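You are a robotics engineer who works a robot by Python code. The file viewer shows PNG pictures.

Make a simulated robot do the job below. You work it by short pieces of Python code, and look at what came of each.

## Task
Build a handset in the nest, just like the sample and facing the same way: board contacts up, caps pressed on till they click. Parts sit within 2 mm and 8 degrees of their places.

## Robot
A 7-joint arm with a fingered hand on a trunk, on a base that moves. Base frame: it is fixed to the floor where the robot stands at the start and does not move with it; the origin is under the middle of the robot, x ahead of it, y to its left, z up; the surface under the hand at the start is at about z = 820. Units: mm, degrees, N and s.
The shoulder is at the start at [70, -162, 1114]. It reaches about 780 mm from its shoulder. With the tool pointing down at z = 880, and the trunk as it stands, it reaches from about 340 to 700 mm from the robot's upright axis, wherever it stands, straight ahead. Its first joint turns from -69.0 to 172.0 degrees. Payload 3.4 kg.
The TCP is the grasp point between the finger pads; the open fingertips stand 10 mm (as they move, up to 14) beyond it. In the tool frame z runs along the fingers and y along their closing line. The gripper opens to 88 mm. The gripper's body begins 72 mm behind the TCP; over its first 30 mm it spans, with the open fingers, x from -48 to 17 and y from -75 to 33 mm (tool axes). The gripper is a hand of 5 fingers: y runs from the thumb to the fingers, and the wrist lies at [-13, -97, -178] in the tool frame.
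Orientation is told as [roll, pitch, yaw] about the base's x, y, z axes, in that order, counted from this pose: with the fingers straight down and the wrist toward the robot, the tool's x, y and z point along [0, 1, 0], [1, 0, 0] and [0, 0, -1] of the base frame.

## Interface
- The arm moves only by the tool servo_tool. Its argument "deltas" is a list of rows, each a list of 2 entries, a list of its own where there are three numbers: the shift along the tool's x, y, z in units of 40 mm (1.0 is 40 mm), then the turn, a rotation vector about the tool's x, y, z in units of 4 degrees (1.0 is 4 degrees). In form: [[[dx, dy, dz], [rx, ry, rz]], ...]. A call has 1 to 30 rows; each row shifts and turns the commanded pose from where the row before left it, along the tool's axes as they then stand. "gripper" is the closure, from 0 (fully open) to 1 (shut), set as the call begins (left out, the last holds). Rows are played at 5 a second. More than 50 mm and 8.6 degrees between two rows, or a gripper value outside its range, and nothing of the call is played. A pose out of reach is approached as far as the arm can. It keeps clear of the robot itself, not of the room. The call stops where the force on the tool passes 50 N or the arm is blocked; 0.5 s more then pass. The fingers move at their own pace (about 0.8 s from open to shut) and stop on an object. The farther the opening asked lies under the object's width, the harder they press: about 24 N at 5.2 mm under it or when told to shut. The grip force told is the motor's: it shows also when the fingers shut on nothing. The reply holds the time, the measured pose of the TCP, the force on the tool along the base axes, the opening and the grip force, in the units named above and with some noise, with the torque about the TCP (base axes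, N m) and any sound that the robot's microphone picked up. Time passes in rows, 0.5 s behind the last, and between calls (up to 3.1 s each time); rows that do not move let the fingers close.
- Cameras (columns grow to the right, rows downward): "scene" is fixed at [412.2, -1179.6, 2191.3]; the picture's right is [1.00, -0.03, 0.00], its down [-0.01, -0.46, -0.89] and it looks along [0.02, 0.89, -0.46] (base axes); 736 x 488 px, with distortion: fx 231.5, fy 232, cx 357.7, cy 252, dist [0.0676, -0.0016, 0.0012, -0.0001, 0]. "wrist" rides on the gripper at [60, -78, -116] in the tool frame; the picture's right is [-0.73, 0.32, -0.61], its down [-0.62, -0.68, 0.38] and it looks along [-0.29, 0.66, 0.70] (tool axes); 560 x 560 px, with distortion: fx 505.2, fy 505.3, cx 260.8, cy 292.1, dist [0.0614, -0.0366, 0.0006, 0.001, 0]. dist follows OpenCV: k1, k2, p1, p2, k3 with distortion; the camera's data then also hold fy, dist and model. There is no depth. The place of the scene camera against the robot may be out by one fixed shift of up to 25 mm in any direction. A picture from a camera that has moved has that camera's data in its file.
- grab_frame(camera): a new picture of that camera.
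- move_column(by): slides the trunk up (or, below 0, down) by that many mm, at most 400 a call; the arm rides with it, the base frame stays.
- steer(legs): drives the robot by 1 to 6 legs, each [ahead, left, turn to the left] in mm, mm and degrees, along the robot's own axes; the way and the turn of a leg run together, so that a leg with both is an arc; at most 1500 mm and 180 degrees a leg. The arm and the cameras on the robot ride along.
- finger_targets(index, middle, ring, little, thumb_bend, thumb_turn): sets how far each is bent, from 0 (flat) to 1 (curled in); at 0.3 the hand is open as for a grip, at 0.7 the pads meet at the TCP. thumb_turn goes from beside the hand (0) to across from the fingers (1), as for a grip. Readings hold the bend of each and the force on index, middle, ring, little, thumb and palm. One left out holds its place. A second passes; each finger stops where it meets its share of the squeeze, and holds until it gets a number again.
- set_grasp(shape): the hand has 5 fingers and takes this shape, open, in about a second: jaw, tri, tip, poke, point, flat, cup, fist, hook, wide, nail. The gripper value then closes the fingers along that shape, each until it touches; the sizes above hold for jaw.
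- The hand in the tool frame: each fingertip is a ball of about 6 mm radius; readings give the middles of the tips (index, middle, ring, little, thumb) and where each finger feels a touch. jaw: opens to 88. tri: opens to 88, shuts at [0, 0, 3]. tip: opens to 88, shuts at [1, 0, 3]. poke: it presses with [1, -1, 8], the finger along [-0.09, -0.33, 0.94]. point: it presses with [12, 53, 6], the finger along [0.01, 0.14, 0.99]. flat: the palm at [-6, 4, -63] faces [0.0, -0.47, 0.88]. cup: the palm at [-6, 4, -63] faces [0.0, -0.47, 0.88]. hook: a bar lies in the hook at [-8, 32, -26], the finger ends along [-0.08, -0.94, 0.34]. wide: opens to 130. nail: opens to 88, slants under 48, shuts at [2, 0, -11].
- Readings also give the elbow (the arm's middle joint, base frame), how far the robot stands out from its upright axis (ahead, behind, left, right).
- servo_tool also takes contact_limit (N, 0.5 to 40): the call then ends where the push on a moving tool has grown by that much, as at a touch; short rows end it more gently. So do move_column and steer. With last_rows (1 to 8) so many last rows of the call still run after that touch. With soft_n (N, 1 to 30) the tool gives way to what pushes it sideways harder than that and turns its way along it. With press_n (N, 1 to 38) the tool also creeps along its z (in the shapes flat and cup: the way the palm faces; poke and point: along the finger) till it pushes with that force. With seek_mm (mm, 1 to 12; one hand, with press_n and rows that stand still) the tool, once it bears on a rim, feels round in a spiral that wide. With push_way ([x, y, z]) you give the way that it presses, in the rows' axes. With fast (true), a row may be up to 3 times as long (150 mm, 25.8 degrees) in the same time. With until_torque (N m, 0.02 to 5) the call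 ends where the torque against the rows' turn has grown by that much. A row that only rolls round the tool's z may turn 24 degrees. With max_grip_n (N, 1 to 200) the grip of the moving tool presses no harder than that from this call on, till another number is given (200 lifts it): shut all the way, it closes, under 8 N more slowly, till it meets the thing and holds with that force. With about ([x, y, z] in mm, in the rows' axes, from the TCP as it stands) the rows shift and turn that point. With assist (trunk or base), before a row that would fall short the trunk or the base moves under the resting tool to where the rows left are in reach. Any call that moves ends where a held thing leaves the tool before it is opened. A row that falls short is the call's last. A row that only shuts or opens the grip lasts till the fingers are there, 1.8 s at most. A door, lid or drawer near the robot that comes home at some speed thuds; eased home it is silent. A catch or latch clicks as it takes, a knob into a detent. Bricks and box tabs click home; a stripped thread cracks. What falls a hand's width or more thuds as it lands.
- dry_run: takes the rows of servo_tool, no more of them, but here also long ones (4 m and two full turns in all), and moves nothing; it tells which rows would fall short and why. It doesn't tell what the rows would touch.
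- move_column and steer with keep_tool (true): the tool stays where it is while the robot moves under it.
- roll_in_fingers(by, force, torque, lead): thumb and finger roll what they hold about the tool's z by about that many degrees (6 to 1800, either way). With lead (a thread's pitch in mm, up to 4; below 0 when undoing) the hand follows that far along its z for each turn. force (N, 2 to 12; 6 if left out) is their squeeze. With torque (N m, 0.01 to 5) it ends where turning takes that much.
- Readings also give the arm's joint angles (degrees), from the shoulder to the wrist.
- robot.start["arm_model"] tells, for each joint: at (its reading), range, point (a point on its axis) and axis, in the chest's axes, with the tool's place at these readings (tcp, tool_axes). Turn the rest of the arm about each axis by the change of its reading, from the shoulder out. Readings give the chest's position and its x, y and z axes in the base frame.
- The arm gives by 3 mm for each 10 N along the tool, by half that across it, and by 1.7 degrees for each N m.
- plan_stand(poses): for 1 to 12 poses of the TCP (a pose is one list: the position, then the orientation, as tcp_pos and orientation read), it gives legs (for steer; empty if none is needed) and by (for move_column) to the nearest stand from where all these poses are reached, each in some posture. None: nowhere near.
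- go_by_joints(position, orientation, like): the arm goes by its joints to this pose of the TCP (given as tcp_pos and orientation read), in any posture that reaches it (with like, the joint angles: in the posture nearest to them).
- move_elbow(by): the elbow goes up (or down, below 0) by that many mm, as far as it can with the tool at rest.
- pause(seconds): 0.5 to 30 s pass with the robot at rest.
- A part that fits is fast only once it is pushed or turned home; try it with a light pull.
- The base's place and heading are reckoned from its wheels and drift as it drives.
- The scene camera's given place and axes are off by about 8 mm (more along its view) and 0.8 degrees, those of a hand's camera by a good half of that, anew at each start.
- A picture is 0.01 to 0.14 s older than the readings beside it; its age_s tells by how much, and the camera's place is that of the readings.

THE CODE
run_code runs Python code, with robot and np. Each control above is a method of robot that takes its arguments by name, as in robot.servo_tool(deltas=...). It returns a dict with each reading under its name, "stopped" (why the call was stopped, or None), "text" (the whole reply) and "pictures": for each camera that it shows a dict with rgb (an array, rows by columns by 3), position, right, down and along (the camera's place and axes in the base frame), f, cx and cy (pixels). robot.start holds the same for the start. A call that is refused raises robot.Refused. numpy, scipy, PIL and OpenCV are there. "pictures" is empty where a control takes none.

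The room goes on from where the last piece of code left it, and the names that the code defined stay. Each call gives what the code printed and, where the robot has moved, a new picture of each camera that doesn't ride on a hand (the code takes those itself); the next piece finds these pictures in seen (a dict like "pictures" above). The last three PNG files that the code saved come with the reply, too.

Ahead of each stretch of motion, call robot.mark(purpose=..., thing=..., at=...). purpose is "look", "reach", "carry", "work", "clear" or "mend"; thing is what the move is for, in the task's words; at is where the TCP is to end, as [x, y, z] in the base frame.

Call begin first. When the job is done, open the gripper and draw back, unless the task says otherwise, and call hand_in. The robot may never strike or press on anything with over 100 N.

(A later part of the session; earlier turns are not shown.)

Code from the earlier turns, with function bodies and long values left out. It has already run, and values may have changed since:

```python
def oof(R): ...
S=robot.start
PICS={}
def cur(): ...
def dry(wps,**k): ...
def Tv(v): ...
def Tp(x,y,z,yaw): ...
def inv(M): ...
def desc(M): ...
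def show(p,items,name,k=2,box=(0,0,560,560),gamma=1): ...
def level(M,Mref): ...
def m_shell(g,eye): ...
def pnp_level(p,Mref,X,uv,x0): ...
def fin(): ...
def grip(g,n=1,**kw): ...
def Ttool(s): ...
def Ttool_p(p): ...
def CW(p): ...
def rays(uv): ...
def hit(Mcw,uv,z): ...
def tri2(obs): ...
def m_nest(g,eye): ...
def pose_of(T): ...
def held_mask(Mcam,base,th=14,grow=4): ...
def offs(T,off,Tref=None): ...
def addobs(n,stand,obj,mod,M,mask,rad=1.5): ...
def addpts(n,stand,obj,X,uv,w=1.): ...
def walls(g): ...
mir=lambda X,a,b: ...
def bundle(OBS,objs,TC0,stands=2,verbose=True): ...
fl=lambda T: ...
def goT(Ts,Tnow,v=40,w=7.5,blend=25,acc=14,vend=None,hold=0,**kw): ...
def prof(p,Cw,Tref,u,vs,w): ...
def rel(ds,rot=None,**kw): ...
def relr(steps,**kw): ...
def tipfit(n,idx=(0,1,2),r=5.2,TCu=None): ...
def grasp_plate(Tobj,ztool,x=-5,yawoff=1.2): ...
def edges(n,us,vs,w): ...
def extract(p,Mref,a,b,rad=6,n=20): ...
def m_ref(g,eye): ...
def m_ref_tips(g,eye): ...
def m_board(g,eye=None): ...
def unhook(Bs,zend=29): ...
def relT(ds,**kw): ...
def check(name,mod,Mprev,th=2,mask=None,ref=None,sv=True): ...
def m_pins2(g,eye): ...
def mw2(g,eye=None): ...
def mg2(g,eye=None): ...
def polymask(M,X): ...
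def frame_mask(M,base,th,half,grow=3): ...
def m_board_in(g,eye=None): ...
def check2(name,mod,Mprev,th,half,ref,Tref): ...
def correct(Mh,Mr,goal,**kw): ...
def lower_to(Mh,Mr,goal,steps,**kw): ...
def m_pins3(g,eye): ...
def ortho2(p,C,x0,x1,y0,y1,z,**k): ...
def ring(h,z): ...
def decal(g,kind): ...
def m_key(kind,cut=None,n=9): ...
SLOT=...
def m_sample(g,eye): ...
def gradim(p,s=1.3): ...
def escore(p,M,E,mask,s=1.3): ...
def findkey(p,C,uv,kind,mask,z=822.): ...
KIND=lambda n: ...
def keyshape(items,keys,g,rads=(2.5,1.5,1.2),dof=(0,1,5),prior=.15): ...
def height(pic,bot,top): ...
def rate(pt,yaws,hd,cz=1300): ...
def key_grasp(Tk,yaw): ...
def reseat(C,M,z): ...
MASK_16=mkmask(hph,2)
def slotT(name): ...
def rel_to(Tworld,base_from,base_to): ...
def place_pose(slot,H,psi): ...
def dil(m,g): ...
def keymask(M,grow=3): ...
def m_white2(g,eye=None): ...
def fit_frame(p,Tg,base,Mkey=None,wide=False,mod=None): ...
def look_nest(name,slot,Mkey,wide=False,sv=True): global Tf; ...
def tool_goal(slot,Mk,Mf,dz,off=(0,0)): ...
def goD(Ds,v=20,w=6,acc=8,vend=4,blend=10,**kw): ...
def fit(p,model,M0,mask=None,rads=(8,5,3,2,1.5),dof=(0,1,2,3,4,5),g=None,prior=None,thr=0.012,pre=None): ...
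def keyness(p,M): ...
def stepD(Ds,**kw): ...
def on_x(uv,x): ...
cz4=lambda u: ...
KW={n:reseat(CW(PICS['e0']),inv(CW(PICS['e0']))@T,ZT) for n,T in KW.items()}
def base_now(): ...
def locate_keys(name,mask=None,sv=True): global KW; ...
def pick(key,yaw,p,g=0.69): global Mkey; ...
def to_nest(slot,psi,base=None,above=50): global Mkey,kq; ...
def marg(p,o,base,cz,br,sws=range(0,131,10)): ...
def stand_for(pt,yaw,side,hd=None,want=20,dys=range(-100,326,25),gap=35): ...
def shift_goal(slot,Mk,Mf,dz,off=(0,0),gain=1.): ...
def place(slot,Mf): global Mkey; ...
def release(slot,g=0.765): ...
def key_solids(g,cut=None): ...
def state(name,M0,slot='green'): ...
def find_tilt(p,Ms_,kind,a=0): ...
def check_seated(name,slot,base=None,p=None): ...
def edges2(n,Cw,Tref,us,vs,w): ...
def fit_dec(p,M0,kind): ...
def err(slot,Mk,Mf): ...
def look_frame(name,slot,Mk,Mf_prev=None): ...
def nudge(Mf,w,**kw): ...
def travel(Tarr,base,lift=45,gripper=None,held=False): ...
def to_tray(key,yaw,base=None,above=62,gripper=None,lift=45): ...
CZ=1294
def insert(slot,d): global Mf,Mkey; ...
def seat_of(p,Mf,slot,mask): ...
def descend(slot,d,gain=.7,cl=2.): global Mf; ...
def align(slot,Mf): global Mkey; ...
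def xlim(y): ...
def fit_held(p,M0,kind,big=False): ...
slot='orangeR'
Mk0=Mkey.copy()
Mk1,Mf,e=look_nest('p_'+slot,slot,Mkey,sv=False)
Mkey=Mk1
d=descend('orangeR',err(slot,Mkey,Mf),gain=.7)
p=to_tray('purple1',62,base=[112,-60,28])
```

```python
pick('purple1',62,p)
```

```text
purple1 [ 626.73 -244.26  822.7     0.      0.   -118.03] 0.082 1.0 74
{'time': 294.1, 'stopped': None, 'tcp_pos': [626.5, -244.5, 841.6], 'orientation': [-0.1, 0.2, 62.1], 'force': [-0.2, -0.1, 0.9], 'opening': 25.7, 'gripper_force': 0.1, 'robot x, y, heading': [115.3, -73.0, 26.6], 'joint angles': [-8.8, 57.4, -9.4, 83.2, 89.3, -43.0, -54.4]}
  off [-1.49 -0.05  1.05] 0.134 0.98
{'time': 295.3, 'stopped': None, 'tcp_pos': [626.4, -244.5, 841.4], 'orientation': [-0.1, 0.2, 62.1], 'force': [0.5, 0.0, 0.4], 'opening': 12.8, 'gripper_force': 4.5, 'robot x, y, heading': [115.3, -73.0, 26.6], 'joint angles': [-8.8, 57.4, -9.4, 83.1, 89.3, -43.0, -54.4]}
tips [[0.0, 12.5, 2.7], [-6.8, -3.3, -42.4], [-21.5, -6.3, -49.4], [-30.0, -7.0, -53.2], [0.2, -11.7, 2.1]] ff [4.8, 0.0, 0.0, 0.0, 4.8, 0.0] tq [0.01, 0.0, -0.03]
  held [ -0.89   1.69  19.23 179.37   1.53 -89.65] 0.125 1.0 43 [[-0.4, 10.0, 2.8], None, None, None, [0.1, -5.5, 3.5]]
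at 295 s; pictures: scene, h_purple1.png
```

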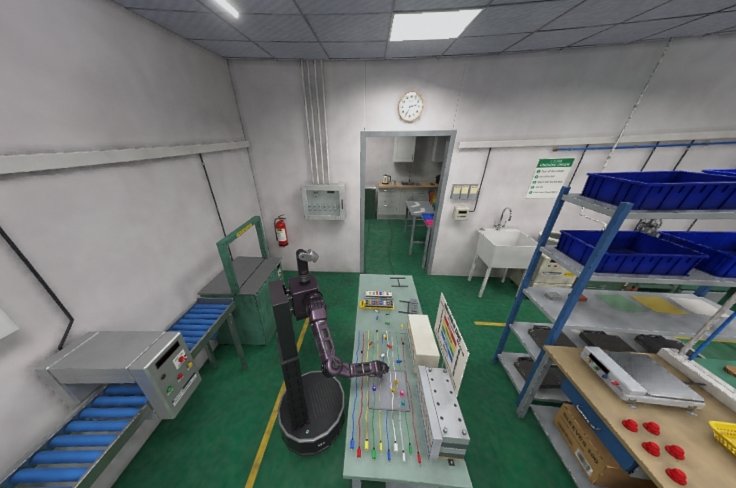

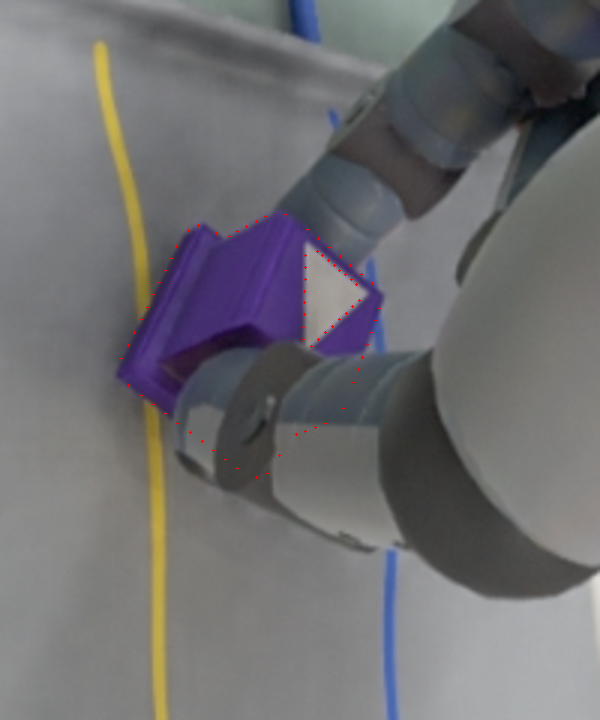

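```python
def align(slot,Mf):
    global Mkey
    Mk0=Mkey.copy(); kind='o' if SLOT[slot][2] is None else '^'
    goD([tool_goal(slot,Mkey,Mf,28),tool_goal(slot,Mkey,Mf,10.5)])
    if S['stopped']: raise RuntimeError('stopped')
    Mkey,Mf,e=look_nest('p_'+slot,slot,Mkey,sv=False); d=err(slot,Mkey,Mf); print('   foot',d.round(2),'with the earlier fit',err(slot,Mk0,Mf).round(2))
    dk=desc(inv(Mk0)@Mkey)
    if np.abs(dk[3:]).max()>1.3 or np.abs(dk[:2]).max()>.6:
        show(PICS['p_'+slot],[(Mk0,m_key(kind)),(Mkey,m_key(kind))],'dbg',k=7,box=(175,320,305,450),gamma=.7); globals()['Mk0']=Mk0; globals()['Mf']=Mf; raise RuntimeError('fits differ')
    assert np.abs(e[:2]).max()<5 and np.abs(e[3:]).max()<3.5
    rot=np.abs(e[3:]).max()>1.2
    if rot or np.abs(d[:2]).max()>1.6:
        gl=tool_goal if rot else shift_goal
        stepD([gl(slot,Mkey,Mf,dz) for dz in (8.5,7.2)])
        Mf,d,p,inf=look_frame('p_'+slot,slot,Mkey)
    return Mf,d
Mf=to_nest('purpleL',89,base=[140,450,28])
for s in ['blueR','orangeR','orangeL','blueL']:
    try: seat_of(PICS['n_purpleL'],Mf,s,MASK_16|keymask(Mkey))
    except Exception as e: print(s,e)
```

```text
{'time': 298.1, 'stopped': None, 'tcp_pos': [568.8, 19.0, 915.3], 'orientation': [0.0, -0.1, 87.8], 'force': [-0.3, -0.3, 0.5], 'opening': 10.2, 'gripper_force': 4.5, 'robot x, y, heading': [115.3, -73.0, 26.6], 'joint angles': [22.3, 39.1, -34.3, 102.6, 61.7, -65.1, -29.0]}
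{'time': 301.3, 'stopped': None, 'tcp_pos': [590.2, 558.9, 914.7], 'orientation': [0.0, -0.2, 89.8], 'force': [0.3, 0.0, 0.5], 'opening': 9.6, 'gripper_force': 5.0, 'robot x, y, heading': [138.4, 451.6, 28.6], 'joint angles': [22.3, 39.1, -34.3, 102.4, 61.9, -65.0, -29.3]}
tips [[-0.6, 13.5, 3.8], [-6.5, -1.8, -47.9], [-20.6, -4.0, -53.8], [-29.4, -5.4, -58.5], [-0.1, -10.5, 2.8]] ff [5.1, 0.1, 0.0, 0.0, 4.9, 0.0] tq [0.02, -0.01, -0.03]
n_purpleL key in tool [ -0.8    0.76  19.38 179.97   2.19 -89.53] 0.059 0.98 51 | frame [642.52 536.95 851.85   0.    -0.1   -0.4 ] 0.069 1.0 261
   key in pocket (u,v,z,r,p,y) [-3.66  9.93 49.8  -2.07  0.1  -0.36]
numpy/_core/fromnumeric.py:3860: RuntimeWarning: Mean of empty slice.
  return _methods._mean(a, axis=axis, dtype=dtype,
numpy/_core/_methods.py:144: RuntimeWarning: invalid value encountered in scalar divide
  ret = ret.dtype.type(ret / rcount)
code81:14: RuntimeWarning: Mean of empty slice.
  return M,dict(n=len(E),mad=round(float(np.median(np.abs(r))),3),inl=round(float((np.abs(r)<.7).mean()),2),E=E,q=q,nn=n,r=r)
blueR [ 0. -0.  0. -0.  0. -0.] nan nan 0
orangeR [-0.2   0.64  0.22  1.04 -0.24  0.08] 0.139 0.86 37
orangeL [-0.07 -0.63  0.17 -0.95  0.23 -0.67] 0.149 0.91 55
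blueL [ 0.52  0.05  0.1   0.46 -0.61 -0.31] 0.137 0.95 60
at 301 s; pictures: scene, n_purpleL.png
```

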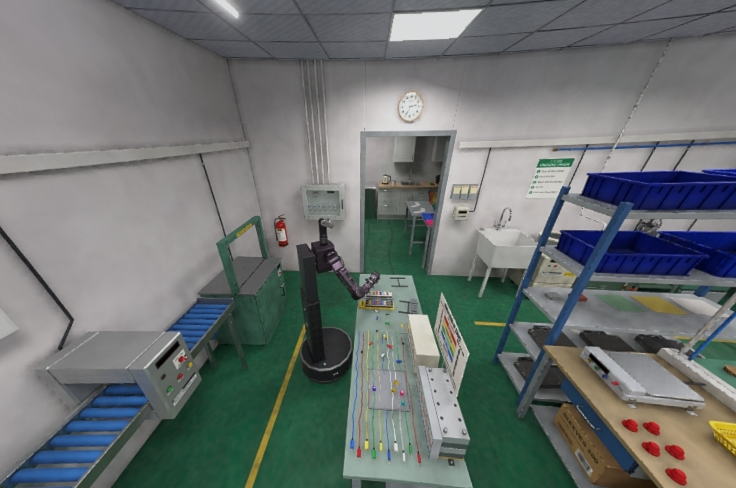

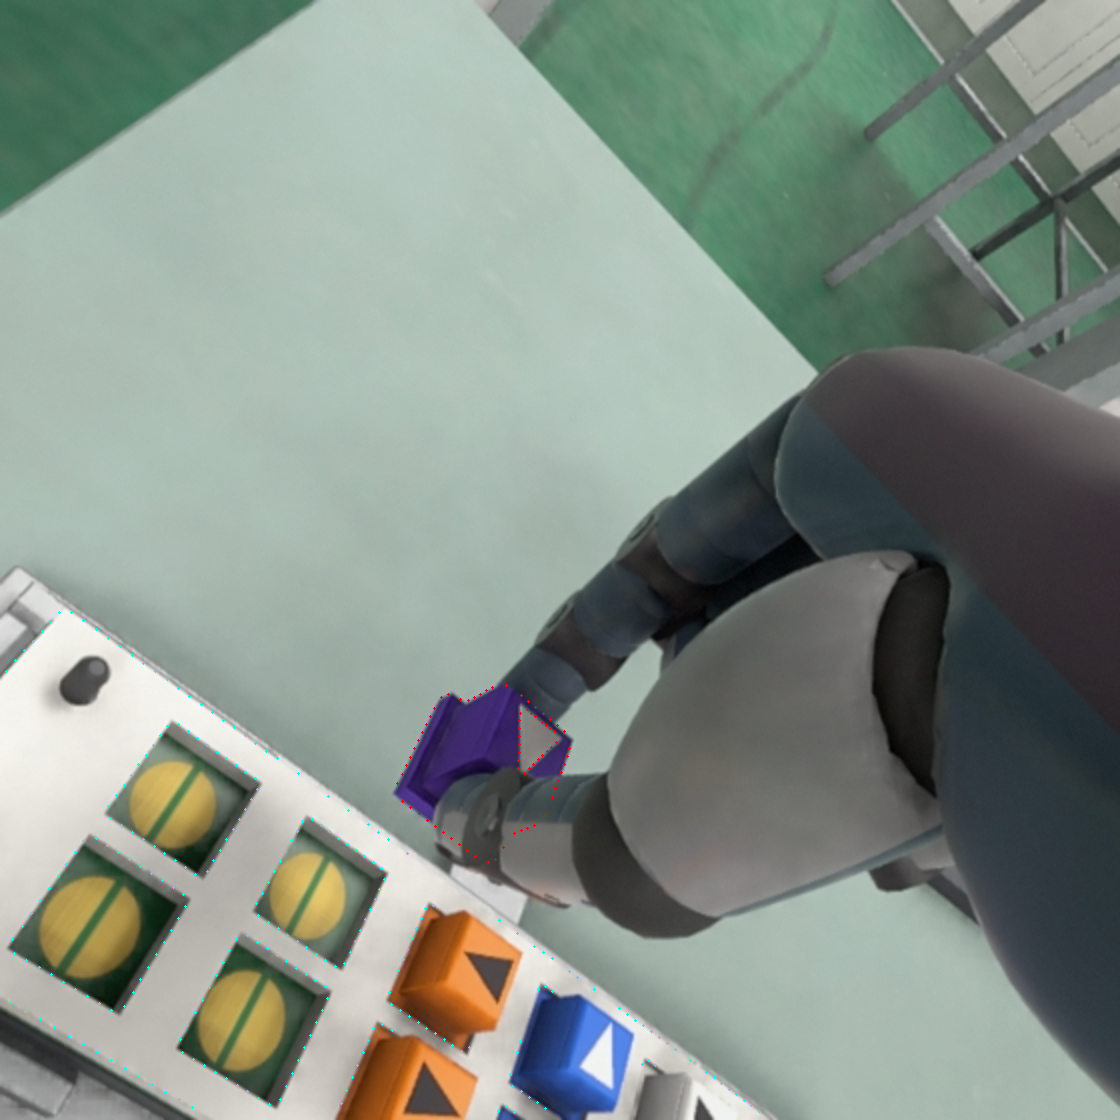

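```python
Mf,d=align('purpleL',Mf)
d=descend('purpleL',d,gain=.75)
if d[2]<1.6 and not S['stopped']: release('purpleL')
```

```text
{'time': 302.6, 'stopped': None, 'tcp_pos': [591.3, 550.0, 874.6], 'orientation': [-0.2, -2.1, 90.3], 'force': [0.2, -0.5, 0.2], 'opening': 9.6, 'gripper_force': 4.9, 'robot x, y, heading': [138.3, 451.7, 28.6], 'joint angles': [18.5, 38.9, -34.1, 96.3, 64.6, -58.0, -38.1]}
p_purpleL key in tool [ -0.79   0.79  19.4  179.93   2.19 -89.55] 0.078 1.0 51 | frame [641.72 537.69 851.88   0.    -0.07  -0.41] 0.09 0.89 151
   key in pocket (u,v,z,r,p,y) [-1.94  0.46  9.84 -0.19 -0.05  0.25]
   foot [-1.95  0.46  9.84] with the earlier fit [-1.94  0.43  9.86]
{'time': 303.3, 'stopped': None, 'tcp_pos': [592.6, 548.4, 871.3], 'orientation': [-0.2, -2.1, 90.3], 'force': [-0.3, 0.4, -0.4], 'opening': 9.6, 'gripper_force': 5.0, 'robot x, y, heading': [138.3, 451.7, 28.6], 'joint angles': [18.6, 38.7, -34.2, 95.3, 64.9, -57.6, -38.8]}
p_purpleL frame [640.64 536.75 851.25   0.14  -0.06  -0.41] 0.075 0.97 223 foot [1.14 0.29 7.  ]
{'time': 304.9, 'stopped': None, 'tcp_pos': [593.1, 549.1, 865.8], 'orientation': [-0.3, -2.0, 90.2], 'force': [0.5, 0.6, -0.1], 'opening': 9.1, 'gripper_force': 5.2, 'robot x, y, heading': [138.3, 451.7, 28.6], 'joint angles': [18.5, 38.1, -34.5, 94.2, 64.7, -57.0, -39.7]}
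tips [[0.0, 10.5, 3.1], [-6.5, -1.8, -47.9], [-20.6, -4.0, -53.8], [-29.4, -5.4, -58.5], [-0.5, -9.8, 2.6]] ff [4.2, 0.0, 0.0, 0.1, 4.1, 0.0] tq [0.0, 0.02, -0.02]
i_purpleL frame [640.55 536.46 851.37   0.12  -0.09  -0.43] 0.082 0.98 206 foot [1.11 0.91 0.77]
  key in tool [ -0.79   0.79  19.4  179.93   2.19 -89.55] -> [ -0.75   0.79  19.4  179.92   2.19 -89.83] foot [1.07 0.9  0.77]
{'time': 306.3, 'stopped': None, 'tcp_pos': [594.5, 550.5, 865.3], 'orientation': [-0.4, -1.9, 90.2], 'force': [0.8, -1.3, 1.1], 'opening': 20.0, 'gripper_force': 0.1, 'robot x, y, heading': [138.3, 451.7, 28.6], 'joint angles': [18.6, 38.0, -34.5, 93.9, 64.8, -57.0, -39.8]}
tips [[0.6, 15.9, 2.4], [-8.0, -3.1, -40.1], [-20.6, -5.9, -46.4], [-29.9, -6.9, -52.0], [0.0, -16.6, 3.6]] ff [0.1, 0.1, 0.0, 0.0, 0.1, 0.1] tq [-0.02, -0.03, -0.02]
purpleL SEATED [ 0.11 -0.13  0.38 -2.1  -0.24 -0.2 ] 0.084 0.93 46 frame [641.33 537.72 851.73   0.07  -0.1   -0.45] 0.075
at 306 s; pictures: scene, i_purpleL.png, r_purpleL.png
```

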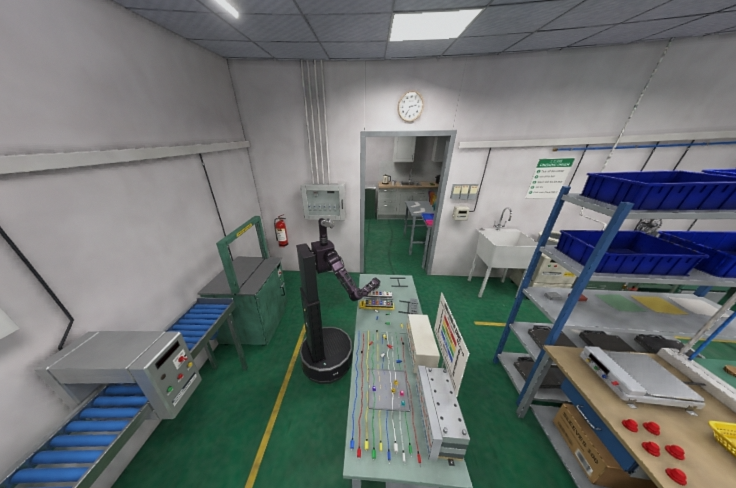

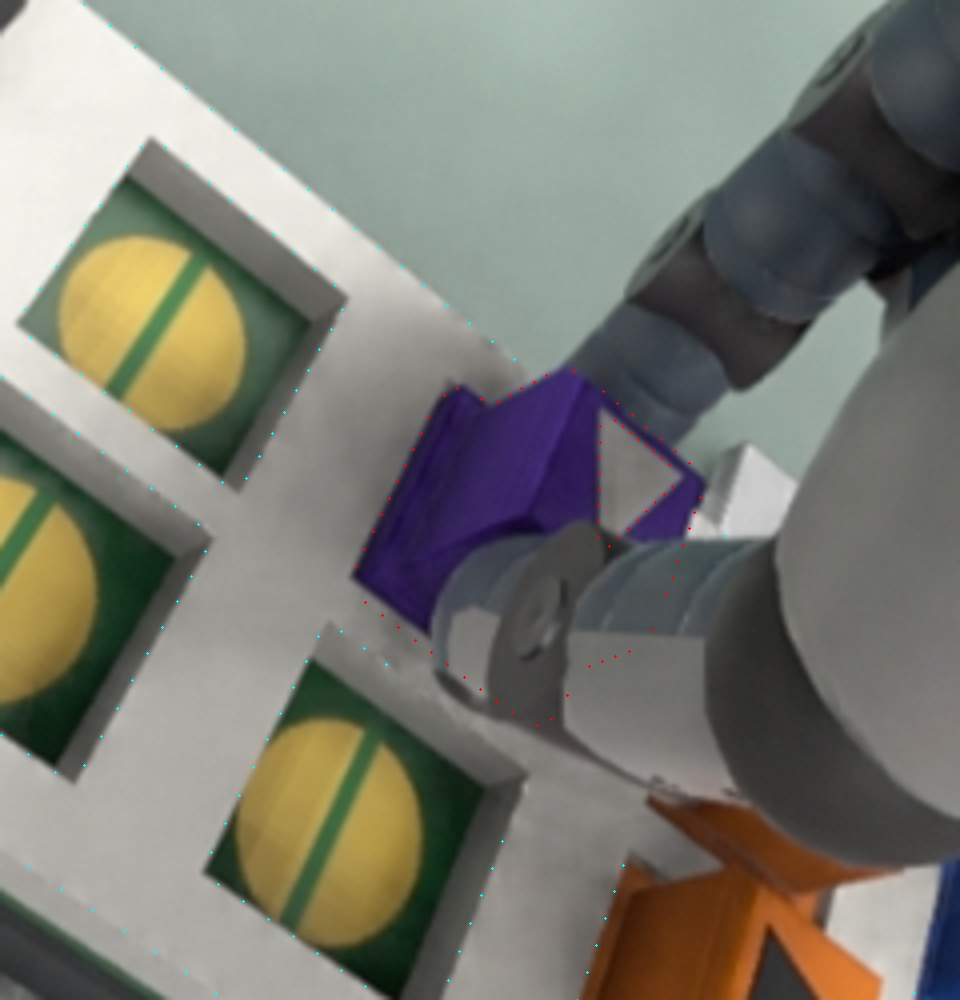

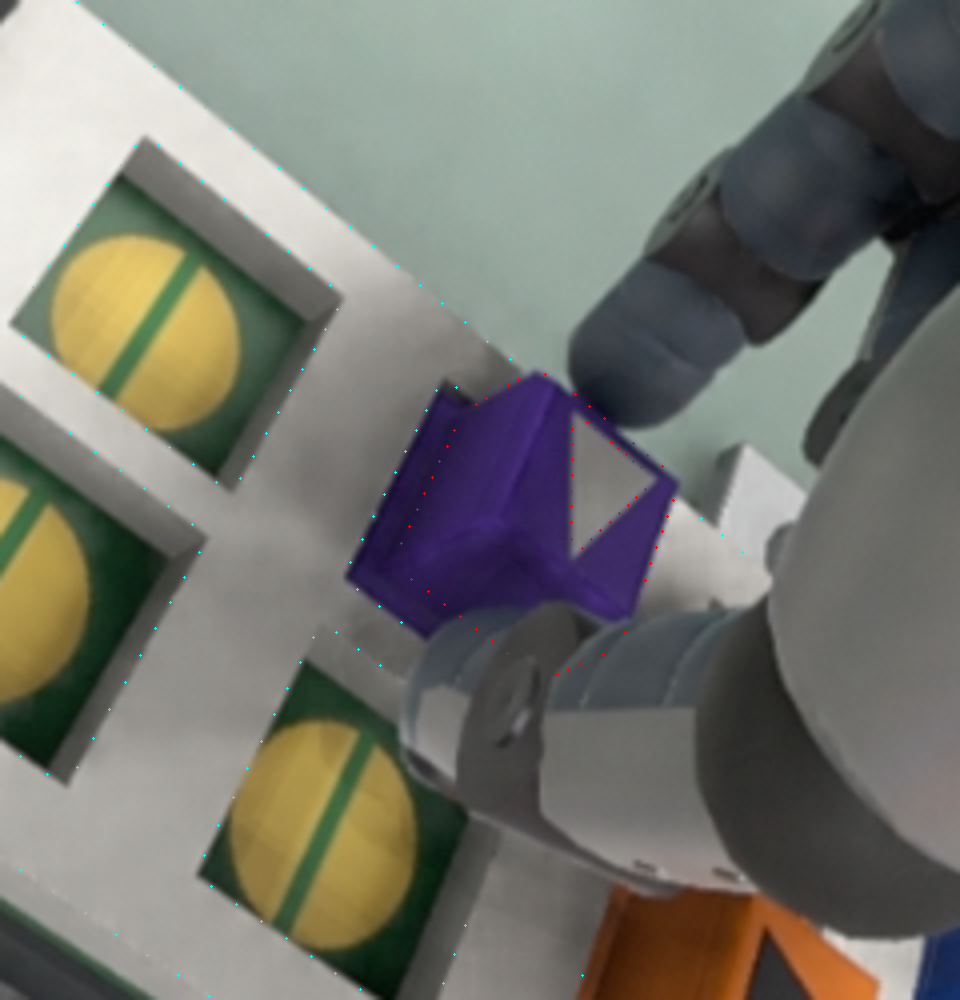

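```python
p=to_tray('purple2',96)
```

```text
stand [ 109. -103.   28.] 23
{'time': 309.5, 'stopped': None, 'tcp_pos': [615.2, 231.7, 903.9], 'orientation': [0.2, -0.4, 96.5], 'force': [0.2, 0.2, 1.2], 'opening': 20.1, 'gripper_force': 0.1, 'robot x, y, heading': [138.3, 451.7, 28.6], 'joint angles': [-20.3, 71.2, -1.0, 81.2, 115.8, -63.4, -94.8]}
{'time': 312.8, 'stopped': None, 'tcp_pos': [580.5, -329.0, 904.2], 'orientation': [0.2, -0.1, 95.2], 'force': [-0.2, 0.9, 0.1], 'opening': 20.1, 'gripper_force': 0.0, 'robot x, y, heading': [103.2, -100.4, 27.1], 'joint angles': [-20.6, 71.3, -0.8, 81.4, 115.8, -63.3, -94.7]}
t_purple2 seen ['yellow1', 'purple2'] drift [7.3 5.6] 0.61 0.177 0.88
at 313 s; pictures: scene, t_purple2.png
```

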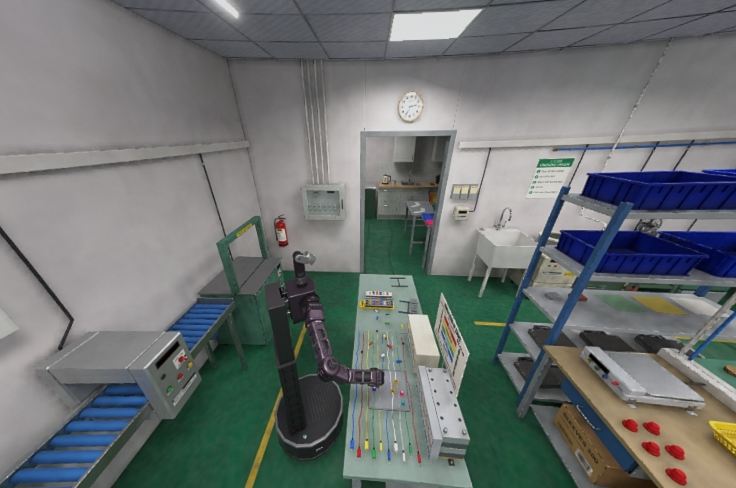

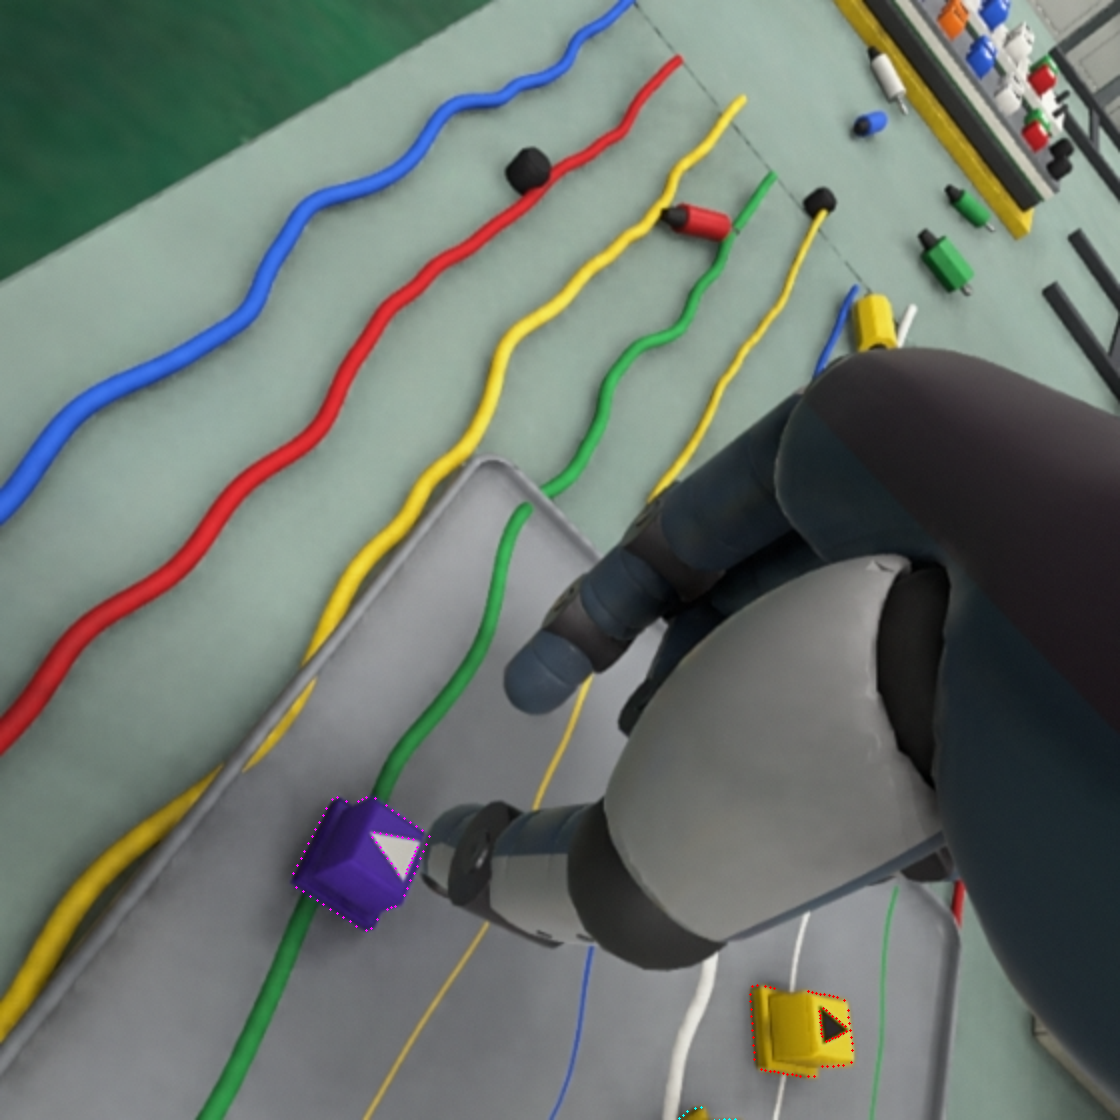

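```python
pick('purple2',96,p)
```

```text
purple2 [ 592.7  -322.85  822.7     0.      0.   -173.46] 0.101 1.0 55
{'time': 314.5, 'stopped': None, 'tcp_pos': [593.1, -322.1, 841.1], 'orientation': [-0.1, -0.1, 96.2], 'force': [0.5, 0.2, -0.1], 'opening': 26.1, 'gripper_force': 0.1, 'robot x, y, heading': [103.2, -100.4, 27.1], 'joint angles': [-3.3, 60.1, -12.1, 66.8, 106.9, -67.5, -101.5]}
  off [-1.19  0.28 -0.08] 0.126 0.98
{'time': 315.9, 'stopped': None, 'tcp_pos': [593.1, -322.2, 841.4], 'orientation': [-0.1, -0.1, 96.2], 'force': [0.1, -0.4, 1.0], 'opening': 10.4, 'gripper_force': 6.0, 'robot x, y, heading': [103.2, -100.4, 27.1], 'joint angles': [-3.4, 60.2, -12.1, 66.8, 106.9, -67.4, -101.4]}
tips [[1.3, 10.8, 3.9], [-6.3, -3.2, -42.5], [-21.1, -5.7, -49.8], [-30.1, -6.9, -54.4], [0.1, -13.6, 2.3]] ff [5.7, 0.1, 0.0, 0.1, 5.6, 0.0] tq [0.0, 0.01, -0.01]
  held [   0.05   -0.26   18.32 -178.55    1.17   -2.7 ] 0.098 0.98 48 [[0.9, 7.6, 3.7], None, None, None, [0.4, -8.5, 2.0]]
at 316 s; pictures: scene, h_purple2.png
```

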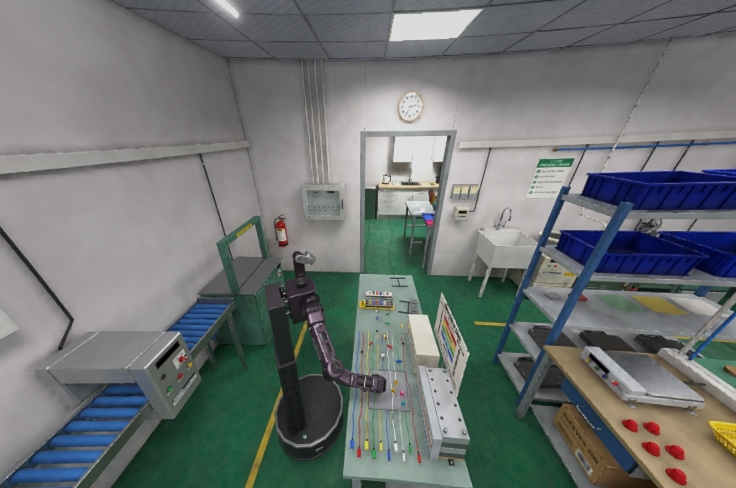

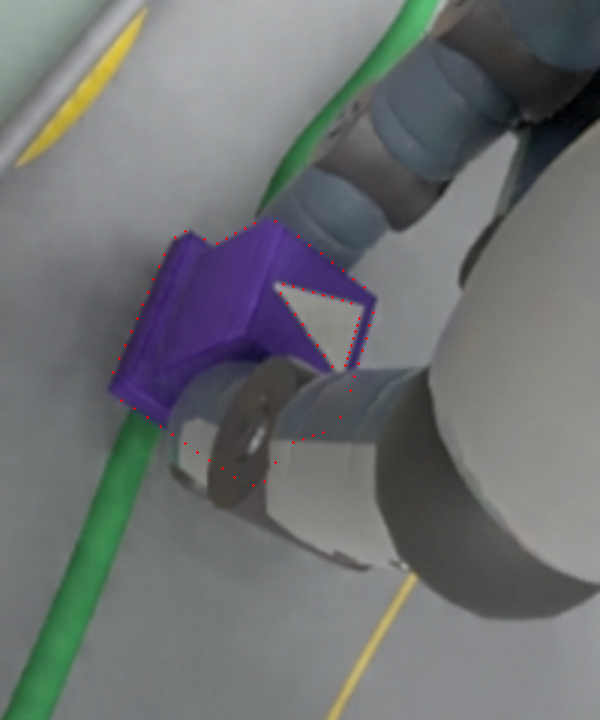

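```python
def stand2(pt,yaw,side,hd=28,want=21):
    out=[]
    for gap in (42,70,100):
        b,m=stand_for(pt,yaw,side,hd=hd,gap=gap,want=want); out.append((min(m,want)+side*(b[1]-pt[1])*.008-gap*.01,m,b))
    out.sort(key=lambda o:-o[0]); return out[0][2],out[0][1]
b,m=stand2(slotT('purpleR')[:3,3]+[0,0,18],-2,-1); print(np.round(b),m)
Mf=to_nest('purpleR',0,base=b)
for s in ['blueR','orangeR','purpleL','blueL']:
    try: seat_of(PICS['n_purpleR'],Mf,s,MASK_16|keymask(Mkey))
    except Exception as e: print(s,e)
```

```text
[ 87. 650.  28.] 21
{'time': 319.8, 'stopped': None, 'tcp_pos': [608.1, -234.6, 912.7], 'orientation': [0.3, 0.1, -3.6], 'force': [-0.6, -0.3, -0.5], 'opening': 10.1, 'gripper_force': 5.2, 'robot x, y, heading': [103.2, -100.4, 27.1], 'joint angles': [-15.0, 46.1, 0.3, 119.2, 15.2, -73.0, 54.3]}
{'time': 323.9, 'stopped': None, 'tcp_pos': [596.1, 509.7, 914.1], 'orientation': [0.1, 0.2, -3.1], 'force': [-0.2, 0.3, 0.1], 'opening': 10.1, 'gripper_force': 5.0, 'robot x, y, heading': [92.0, 648.5, 27.8], 'joint angles': [-15.0, 46.2, 0.4, 119.1, 15.4, -72.9, 54.2]}
tips [[1.3, 10.8, 3.9], [-6.9, -2.7, -48.1], [-20.6, -3.8, -53.0], [-31.1, -4.6, -57.9], [0.9, -13.1, 2.0]] ff [5.7, 0.1, 0.1, 0.0, 5.7, 0.0] tq [-0.02, -0.02, -0.02]
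n_purpleR key in tool [   0.66   -0.86   18.61 -177.69    1.61   -0.36] 0.094 1.0 53 | frame [638.74 547.86 852.    -0.06  -0.06  -0.  ] 0.061 1.0 362
   key in pocket (u,v,z,r,p,y) [  4.61 -25.37  49.46   1.83   2.57  -2.63]
blueR [-0.21  0.89  0.03 -0.53 -0.38  0.43] 0.088 0.88 60
orangeR [-0.08  0.34  0.19  0.92 -0.42 -0.14] 0.152 0.79 58
purpleL [-0.03  0.72 -0.38  0.7  -0.29  0.36] 0.224 0.77 62
blueL [-0.08  0.18 -0.08  1.12  0.02  0.12] 0.089 0.86 63
at 324 s; pictures: scene, n_purpleR.png
```

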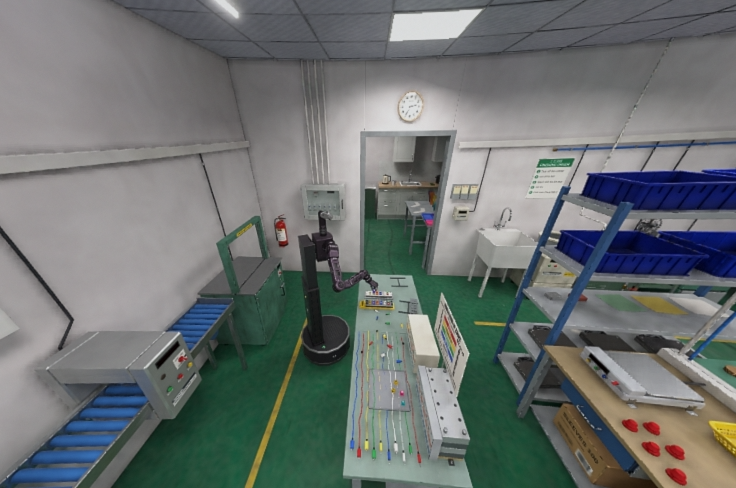

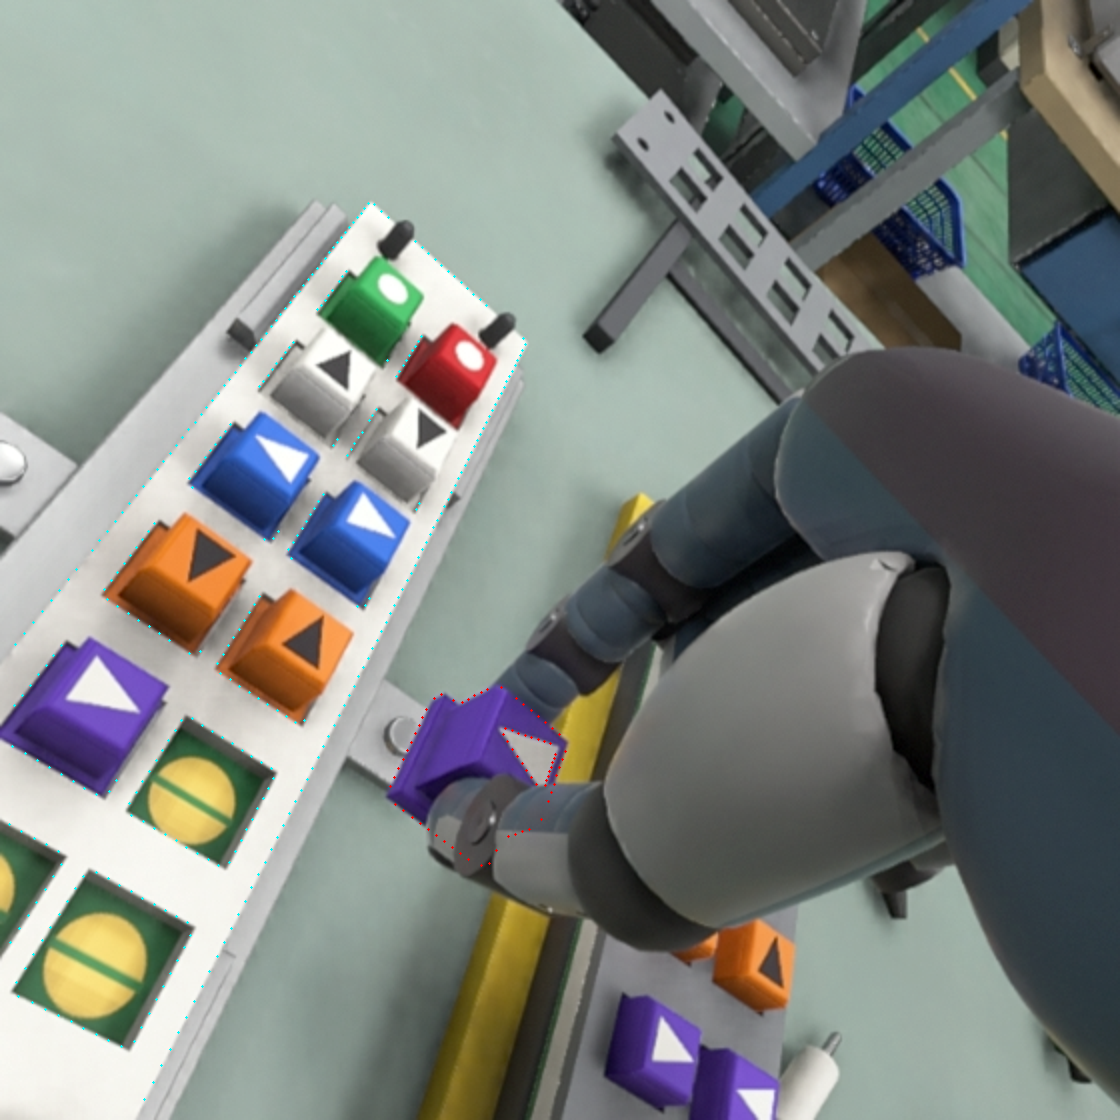

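```python
Mf,d=align('purpleR',Mf)
d=descend('purpleR',d,gain=.75)
if d[2]<1.6 and not S['stopped']: release('purpleR')
```

```text
{'time': 325.4, 'stopped': None, 'tcp_pos': [591.1, 537.5, 874.6], 'orientation': [-1.3, -2.5, -0.4], 'force': [-0.4, 0.0, 0.6], 'opening': 10.4, 'gripper_force': 5.1, 'robot x, y, heading': [92.1, 648.5, 27.8], 'joint angles': [-12.6, 40.2, -7.0, 114.7, 4.9, -68.6, 53.9]}
p_purpleR key in tool [   0.69   -0.87   18.64 -177.54    1.79   -0.26] 0.138 0.96 52 | frame [639.34 548.34 851.64   0.03  -0.13   0.08] 0.07 1.0 274
   key in pocket (u,v,z,r,p,y) [ 0.16  2.15 11.1   0.39  0.21 -0.22]
   foot [ 0.16  2.14 11.1 ] with the earlier fit [ 0.16  2.11 11.14]
{'time': 326.4, 'stopped': None, 'tcp_pos': [590.9, 534.1, 872.3], 'orientation': [-1.3, -2.5, -0.4], 'force': [0.4, 0.2, -0.7], 'opening': 9.8, 'gripper_force': 5.4, 'robot x, y, heading': [92.1, 648.5, 27.8], 'joint angles': [-13.2, 40.3, -6.7, 114.2, 4.9, -67.5, 54.0]}
p_purpleR frame [638.87 548.69 851.99   0.05  -0.19   0.05] 0.068 1.0 295 foot [-0.2  -1.45  7.76]
{'time': 328.4, 'stopped': None, 'tcp_pos': [590.3, 535.9, 863.6], 'orientation': [-1.3, -2.5, -0.4], 'force': [0.1, 0.5, -0.7], 'opening': 8.8, 'gripper_force': 5.3, 'robot x, y, heading': [92.1, 648.5, 27.8], 'joint angles': [-12.9, 39.4, -7.4, 112.5, 3.9, -66.1, 54.0]}
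tips [[1.7, 8.3, 3.4], [-6.9, -2.7, -48.1], [-22.4, -4.0, -54.0], [-31.0, -5.1, -57.8], [0.0, -10.6, 1.4]] ff [4.0, 0.1, 0.0, 0.1, 3.9, 0.0] tq [0.0, -0.03, 0.03]
i_purpleR frame [638.51 548.76 851.02  -0.04  -0.01   0.03] 0.074 0.97 223 foot [-0.01 -0.27 -0.98]
  key in tool [   0.69   -0.87   18.64 -177.54    1.79   -0.26] -> [  -0.97   -0.52   18.71 -177.63    1.91   -3.03] foot [ 0.32 -1.94 -1.  ]
{'time': 330.0, 'stopped': None, 'tcp_pos': [590.8, 535.1, 862.7], 'orientation': [-1.3, -2.5, -0.4], 'force': [-0.4, -0.2, -1.1], 'opening': 22.4, 'gripper_force': 0.0, 'robot x, y, heading': [92.1, 648.5, 27.8], 'joint angles': [-13.2, 39.5, -7.2, 112.6, 3.9, -66.0, 54.0]}
tips [[0.0, 16.4, 3.0], [-7.9, -4.3, -39.8], [-21.6, -5.9, -46.9], [-29.8, -6.6, -51.7], [0.1, -16.6, 2.4]] ff [0.0, 0.1, 0.0, 0.1, 0.0, 0.0] tq [0.0, -0.02, -0.01]
purpleR SEATED [-0.69  0.09  0.48  0.99  2.03  1.48] 0.109 0.95 43 frame [638.7  548.62 851.59   0.03  -0.14   0.06] 0.073
at 330 s; pictures: scene, i_purpleR.png, r_purpleR.png
```

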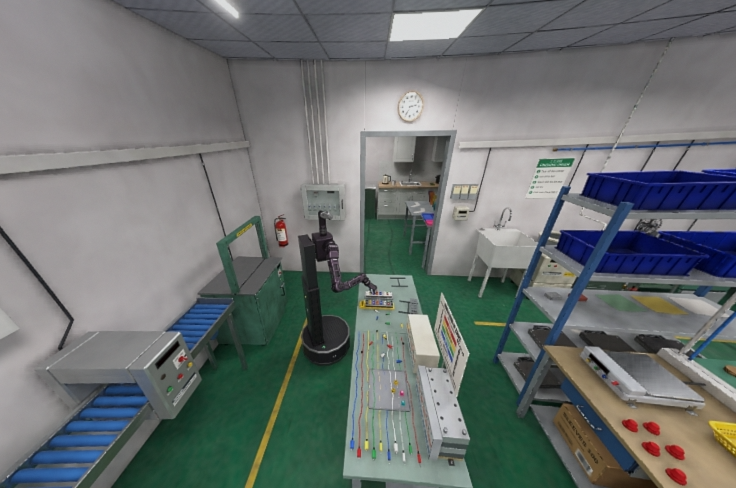

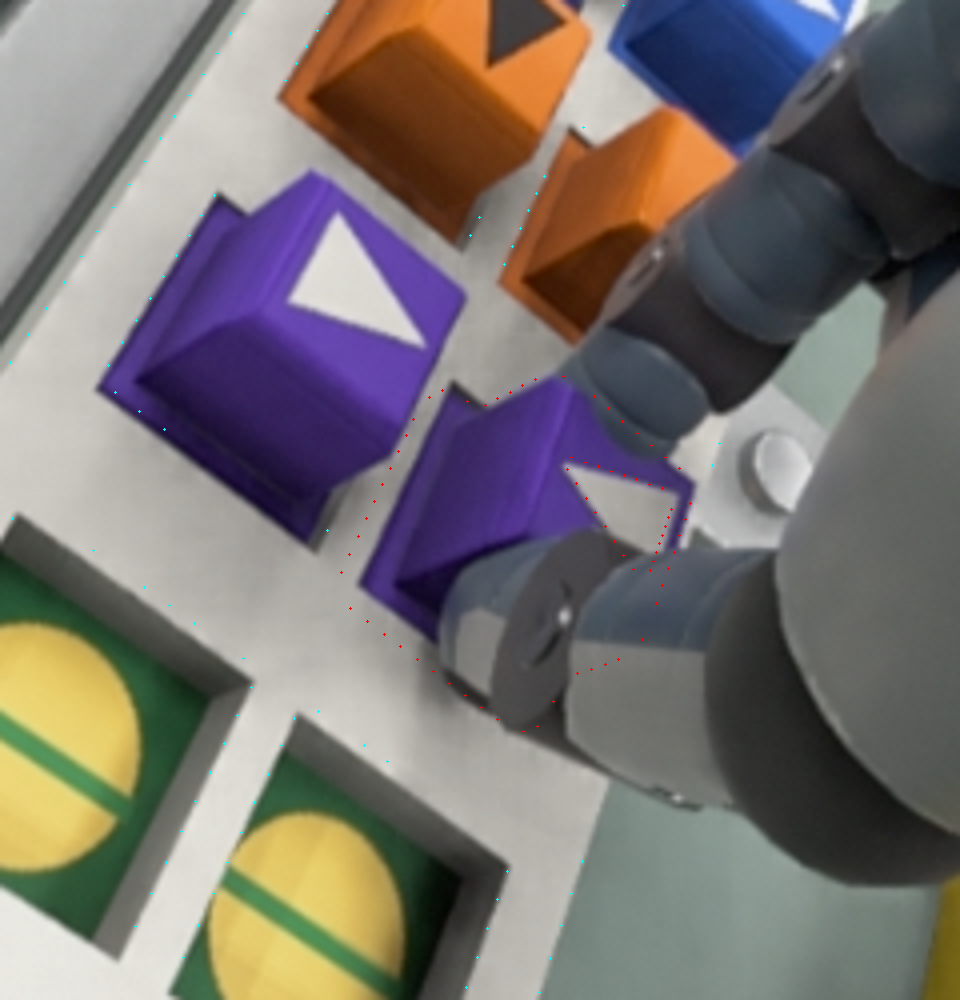

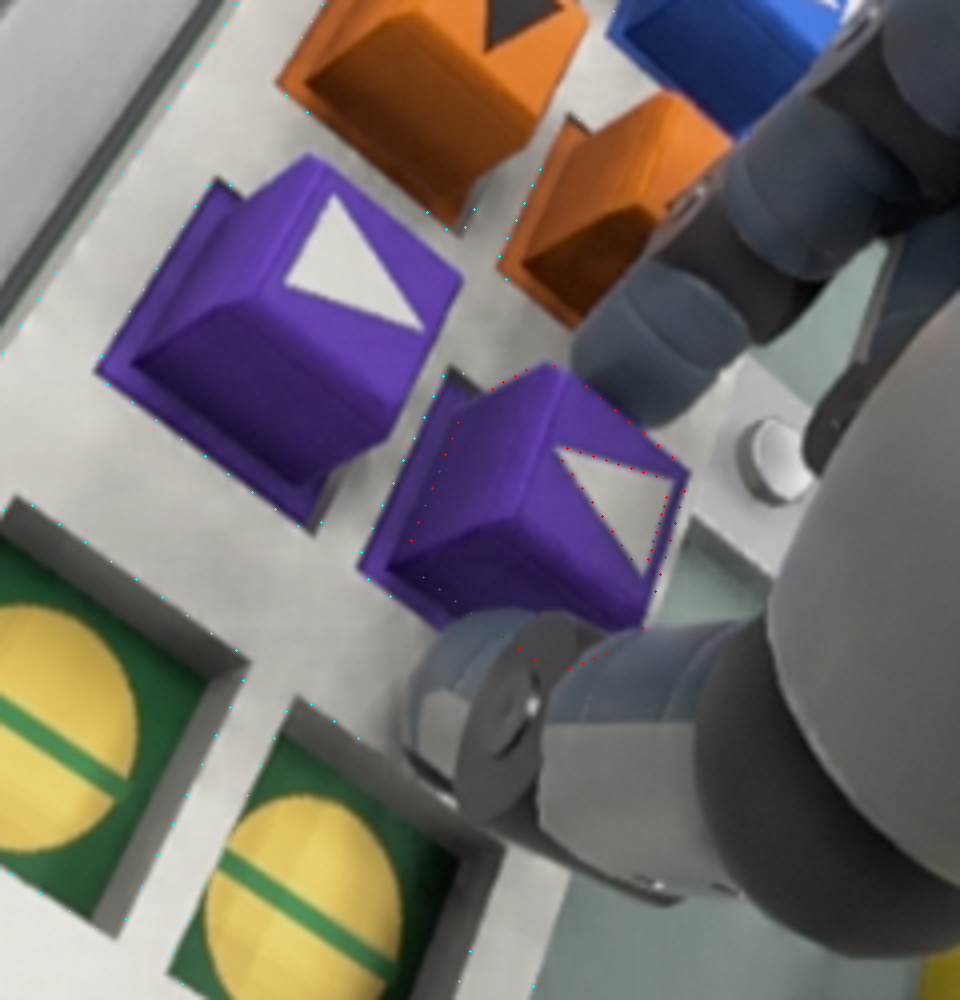

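```python
def to_tray(key,yaw,base=None,above=62,gripper=None,lift=45,back=0):
    Tg=key_grasp(KW[key],yaw)
    if base is None: base,m=stand_for(Tg[:3,3],oof(Tg[:3,:3])[2],+1); print('stand',np.round(base),m)
    robot.mark(purpose='reach',thing=key.rstrip('12')+' key',at=Tg[:3,3].tolist())
    travel(Tp(-back,0,above,0)@Tg,base,gripper=gripper,lift=lift)
    return locate_keys('t_'+key)
Tg=key_grasp(KW['yellow1'],-64.5); print(desc(KW['yellow1']))
for b in ([125,40,28],[125,90,28],[125,140,28],[125,0,28]):
    print(b,[ (round(r[0]),r[1],np.round(r[2])) for z in (0,62) for r in [marg(Tg[:3,3]+[0,0,z],oof(Tg[:3,:3]),b,CZ,-1,range(30,100,5))]])
```

```text
[ 723.   -279.03  822.7     0.      0.     25.77]
[125, 40, 28] [(28, 50, array([  61.,   66., -112.,   66.,   51.,  -53.,  125.])), (21, 55, array([  77.,   74., -120.,   79.,   52.,  -60.,  123.]))]
[125, 90, 28] [(34, 45, array([  59.,   68., -113.,   60.,   55.,  -45.,  119.])), (26, 55, array([  68.,   77., -110.,   73.,   53.,  -55.,  115.]))]
[125, 140, 28] [(29, 40, array([  54.,   68., -112.,   49.,   64.,  -37.,  108.])), (34, 50, array([  67.,   78., -113.,   64.,   58.,  -47.,  107.]))]
[125, 0, 28] [(24, 50, array([  66.,   63., -118.,   70.,   52.,  -57.,  130.])), (17, 55, array([  81.,   70., -124.,   82.,   53.,  -64.,  128.]))]
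at 330 s; pictures: none, as the robot has not moved
```

```python
b=[122,90,28]
Tc=rel_to(Tg,base_now(),b); p0,R_=cur(); print(dry([(p0+[0,0,45],oof(R_)),pose_of(Tp(-25,0,62,0)@Tc),pose_of(Tc)]))
p=to_tray('yellow1',-64.5,base=b,back=25)
```

```text
(14, 'every row is in reach\nfingertips at the last pose, as now bent (base frame): [[698.0, 263.0, 840.0], [682.0, 278.0, 883.0], [670.0, 274.0, 890.0], [661.0, 271.0, 895.0], [684.0, 293.0, 841.0]]')
{'time': 333.2, 'stopped': None, 'tcp_pos': [666.2, 280.2, 904.9], 'orientation': [-0.1, -0.1, -64.2], 'force': [0.1, 0.4, 0.5], 'opening': 22.5, 'gripper_force': 0.0, 'robot x, y, heading': [92.1, 648.5, 27.8], 'joint angles': [-6.1, 56.5, 4.9, 81.5, 19.8, -80.0, 87.6]}
{'time': 336.7, 'stopped': None, 'tcp_pos': [700.2, -274.0, 904.8], 'orientation': [-0.3, -0.1, -64.0], 'force': [0.4, 0.4, 0.3], 'opening': 22.5, 'gripper_force': 0.2, 'robot x, y, heading': [123.8, 88.8, 27.8], 'joint angles': [-6.2, 56.5, 4.9, 81.7, 19.7, -80.1, 87.7]}
t_yellow1 seen ['yellow1', 'yellow2'] drift [2.3 8.8] 0.14 0.16 0.91
at 337 s; pictures: scene, t_yellow1.png
```

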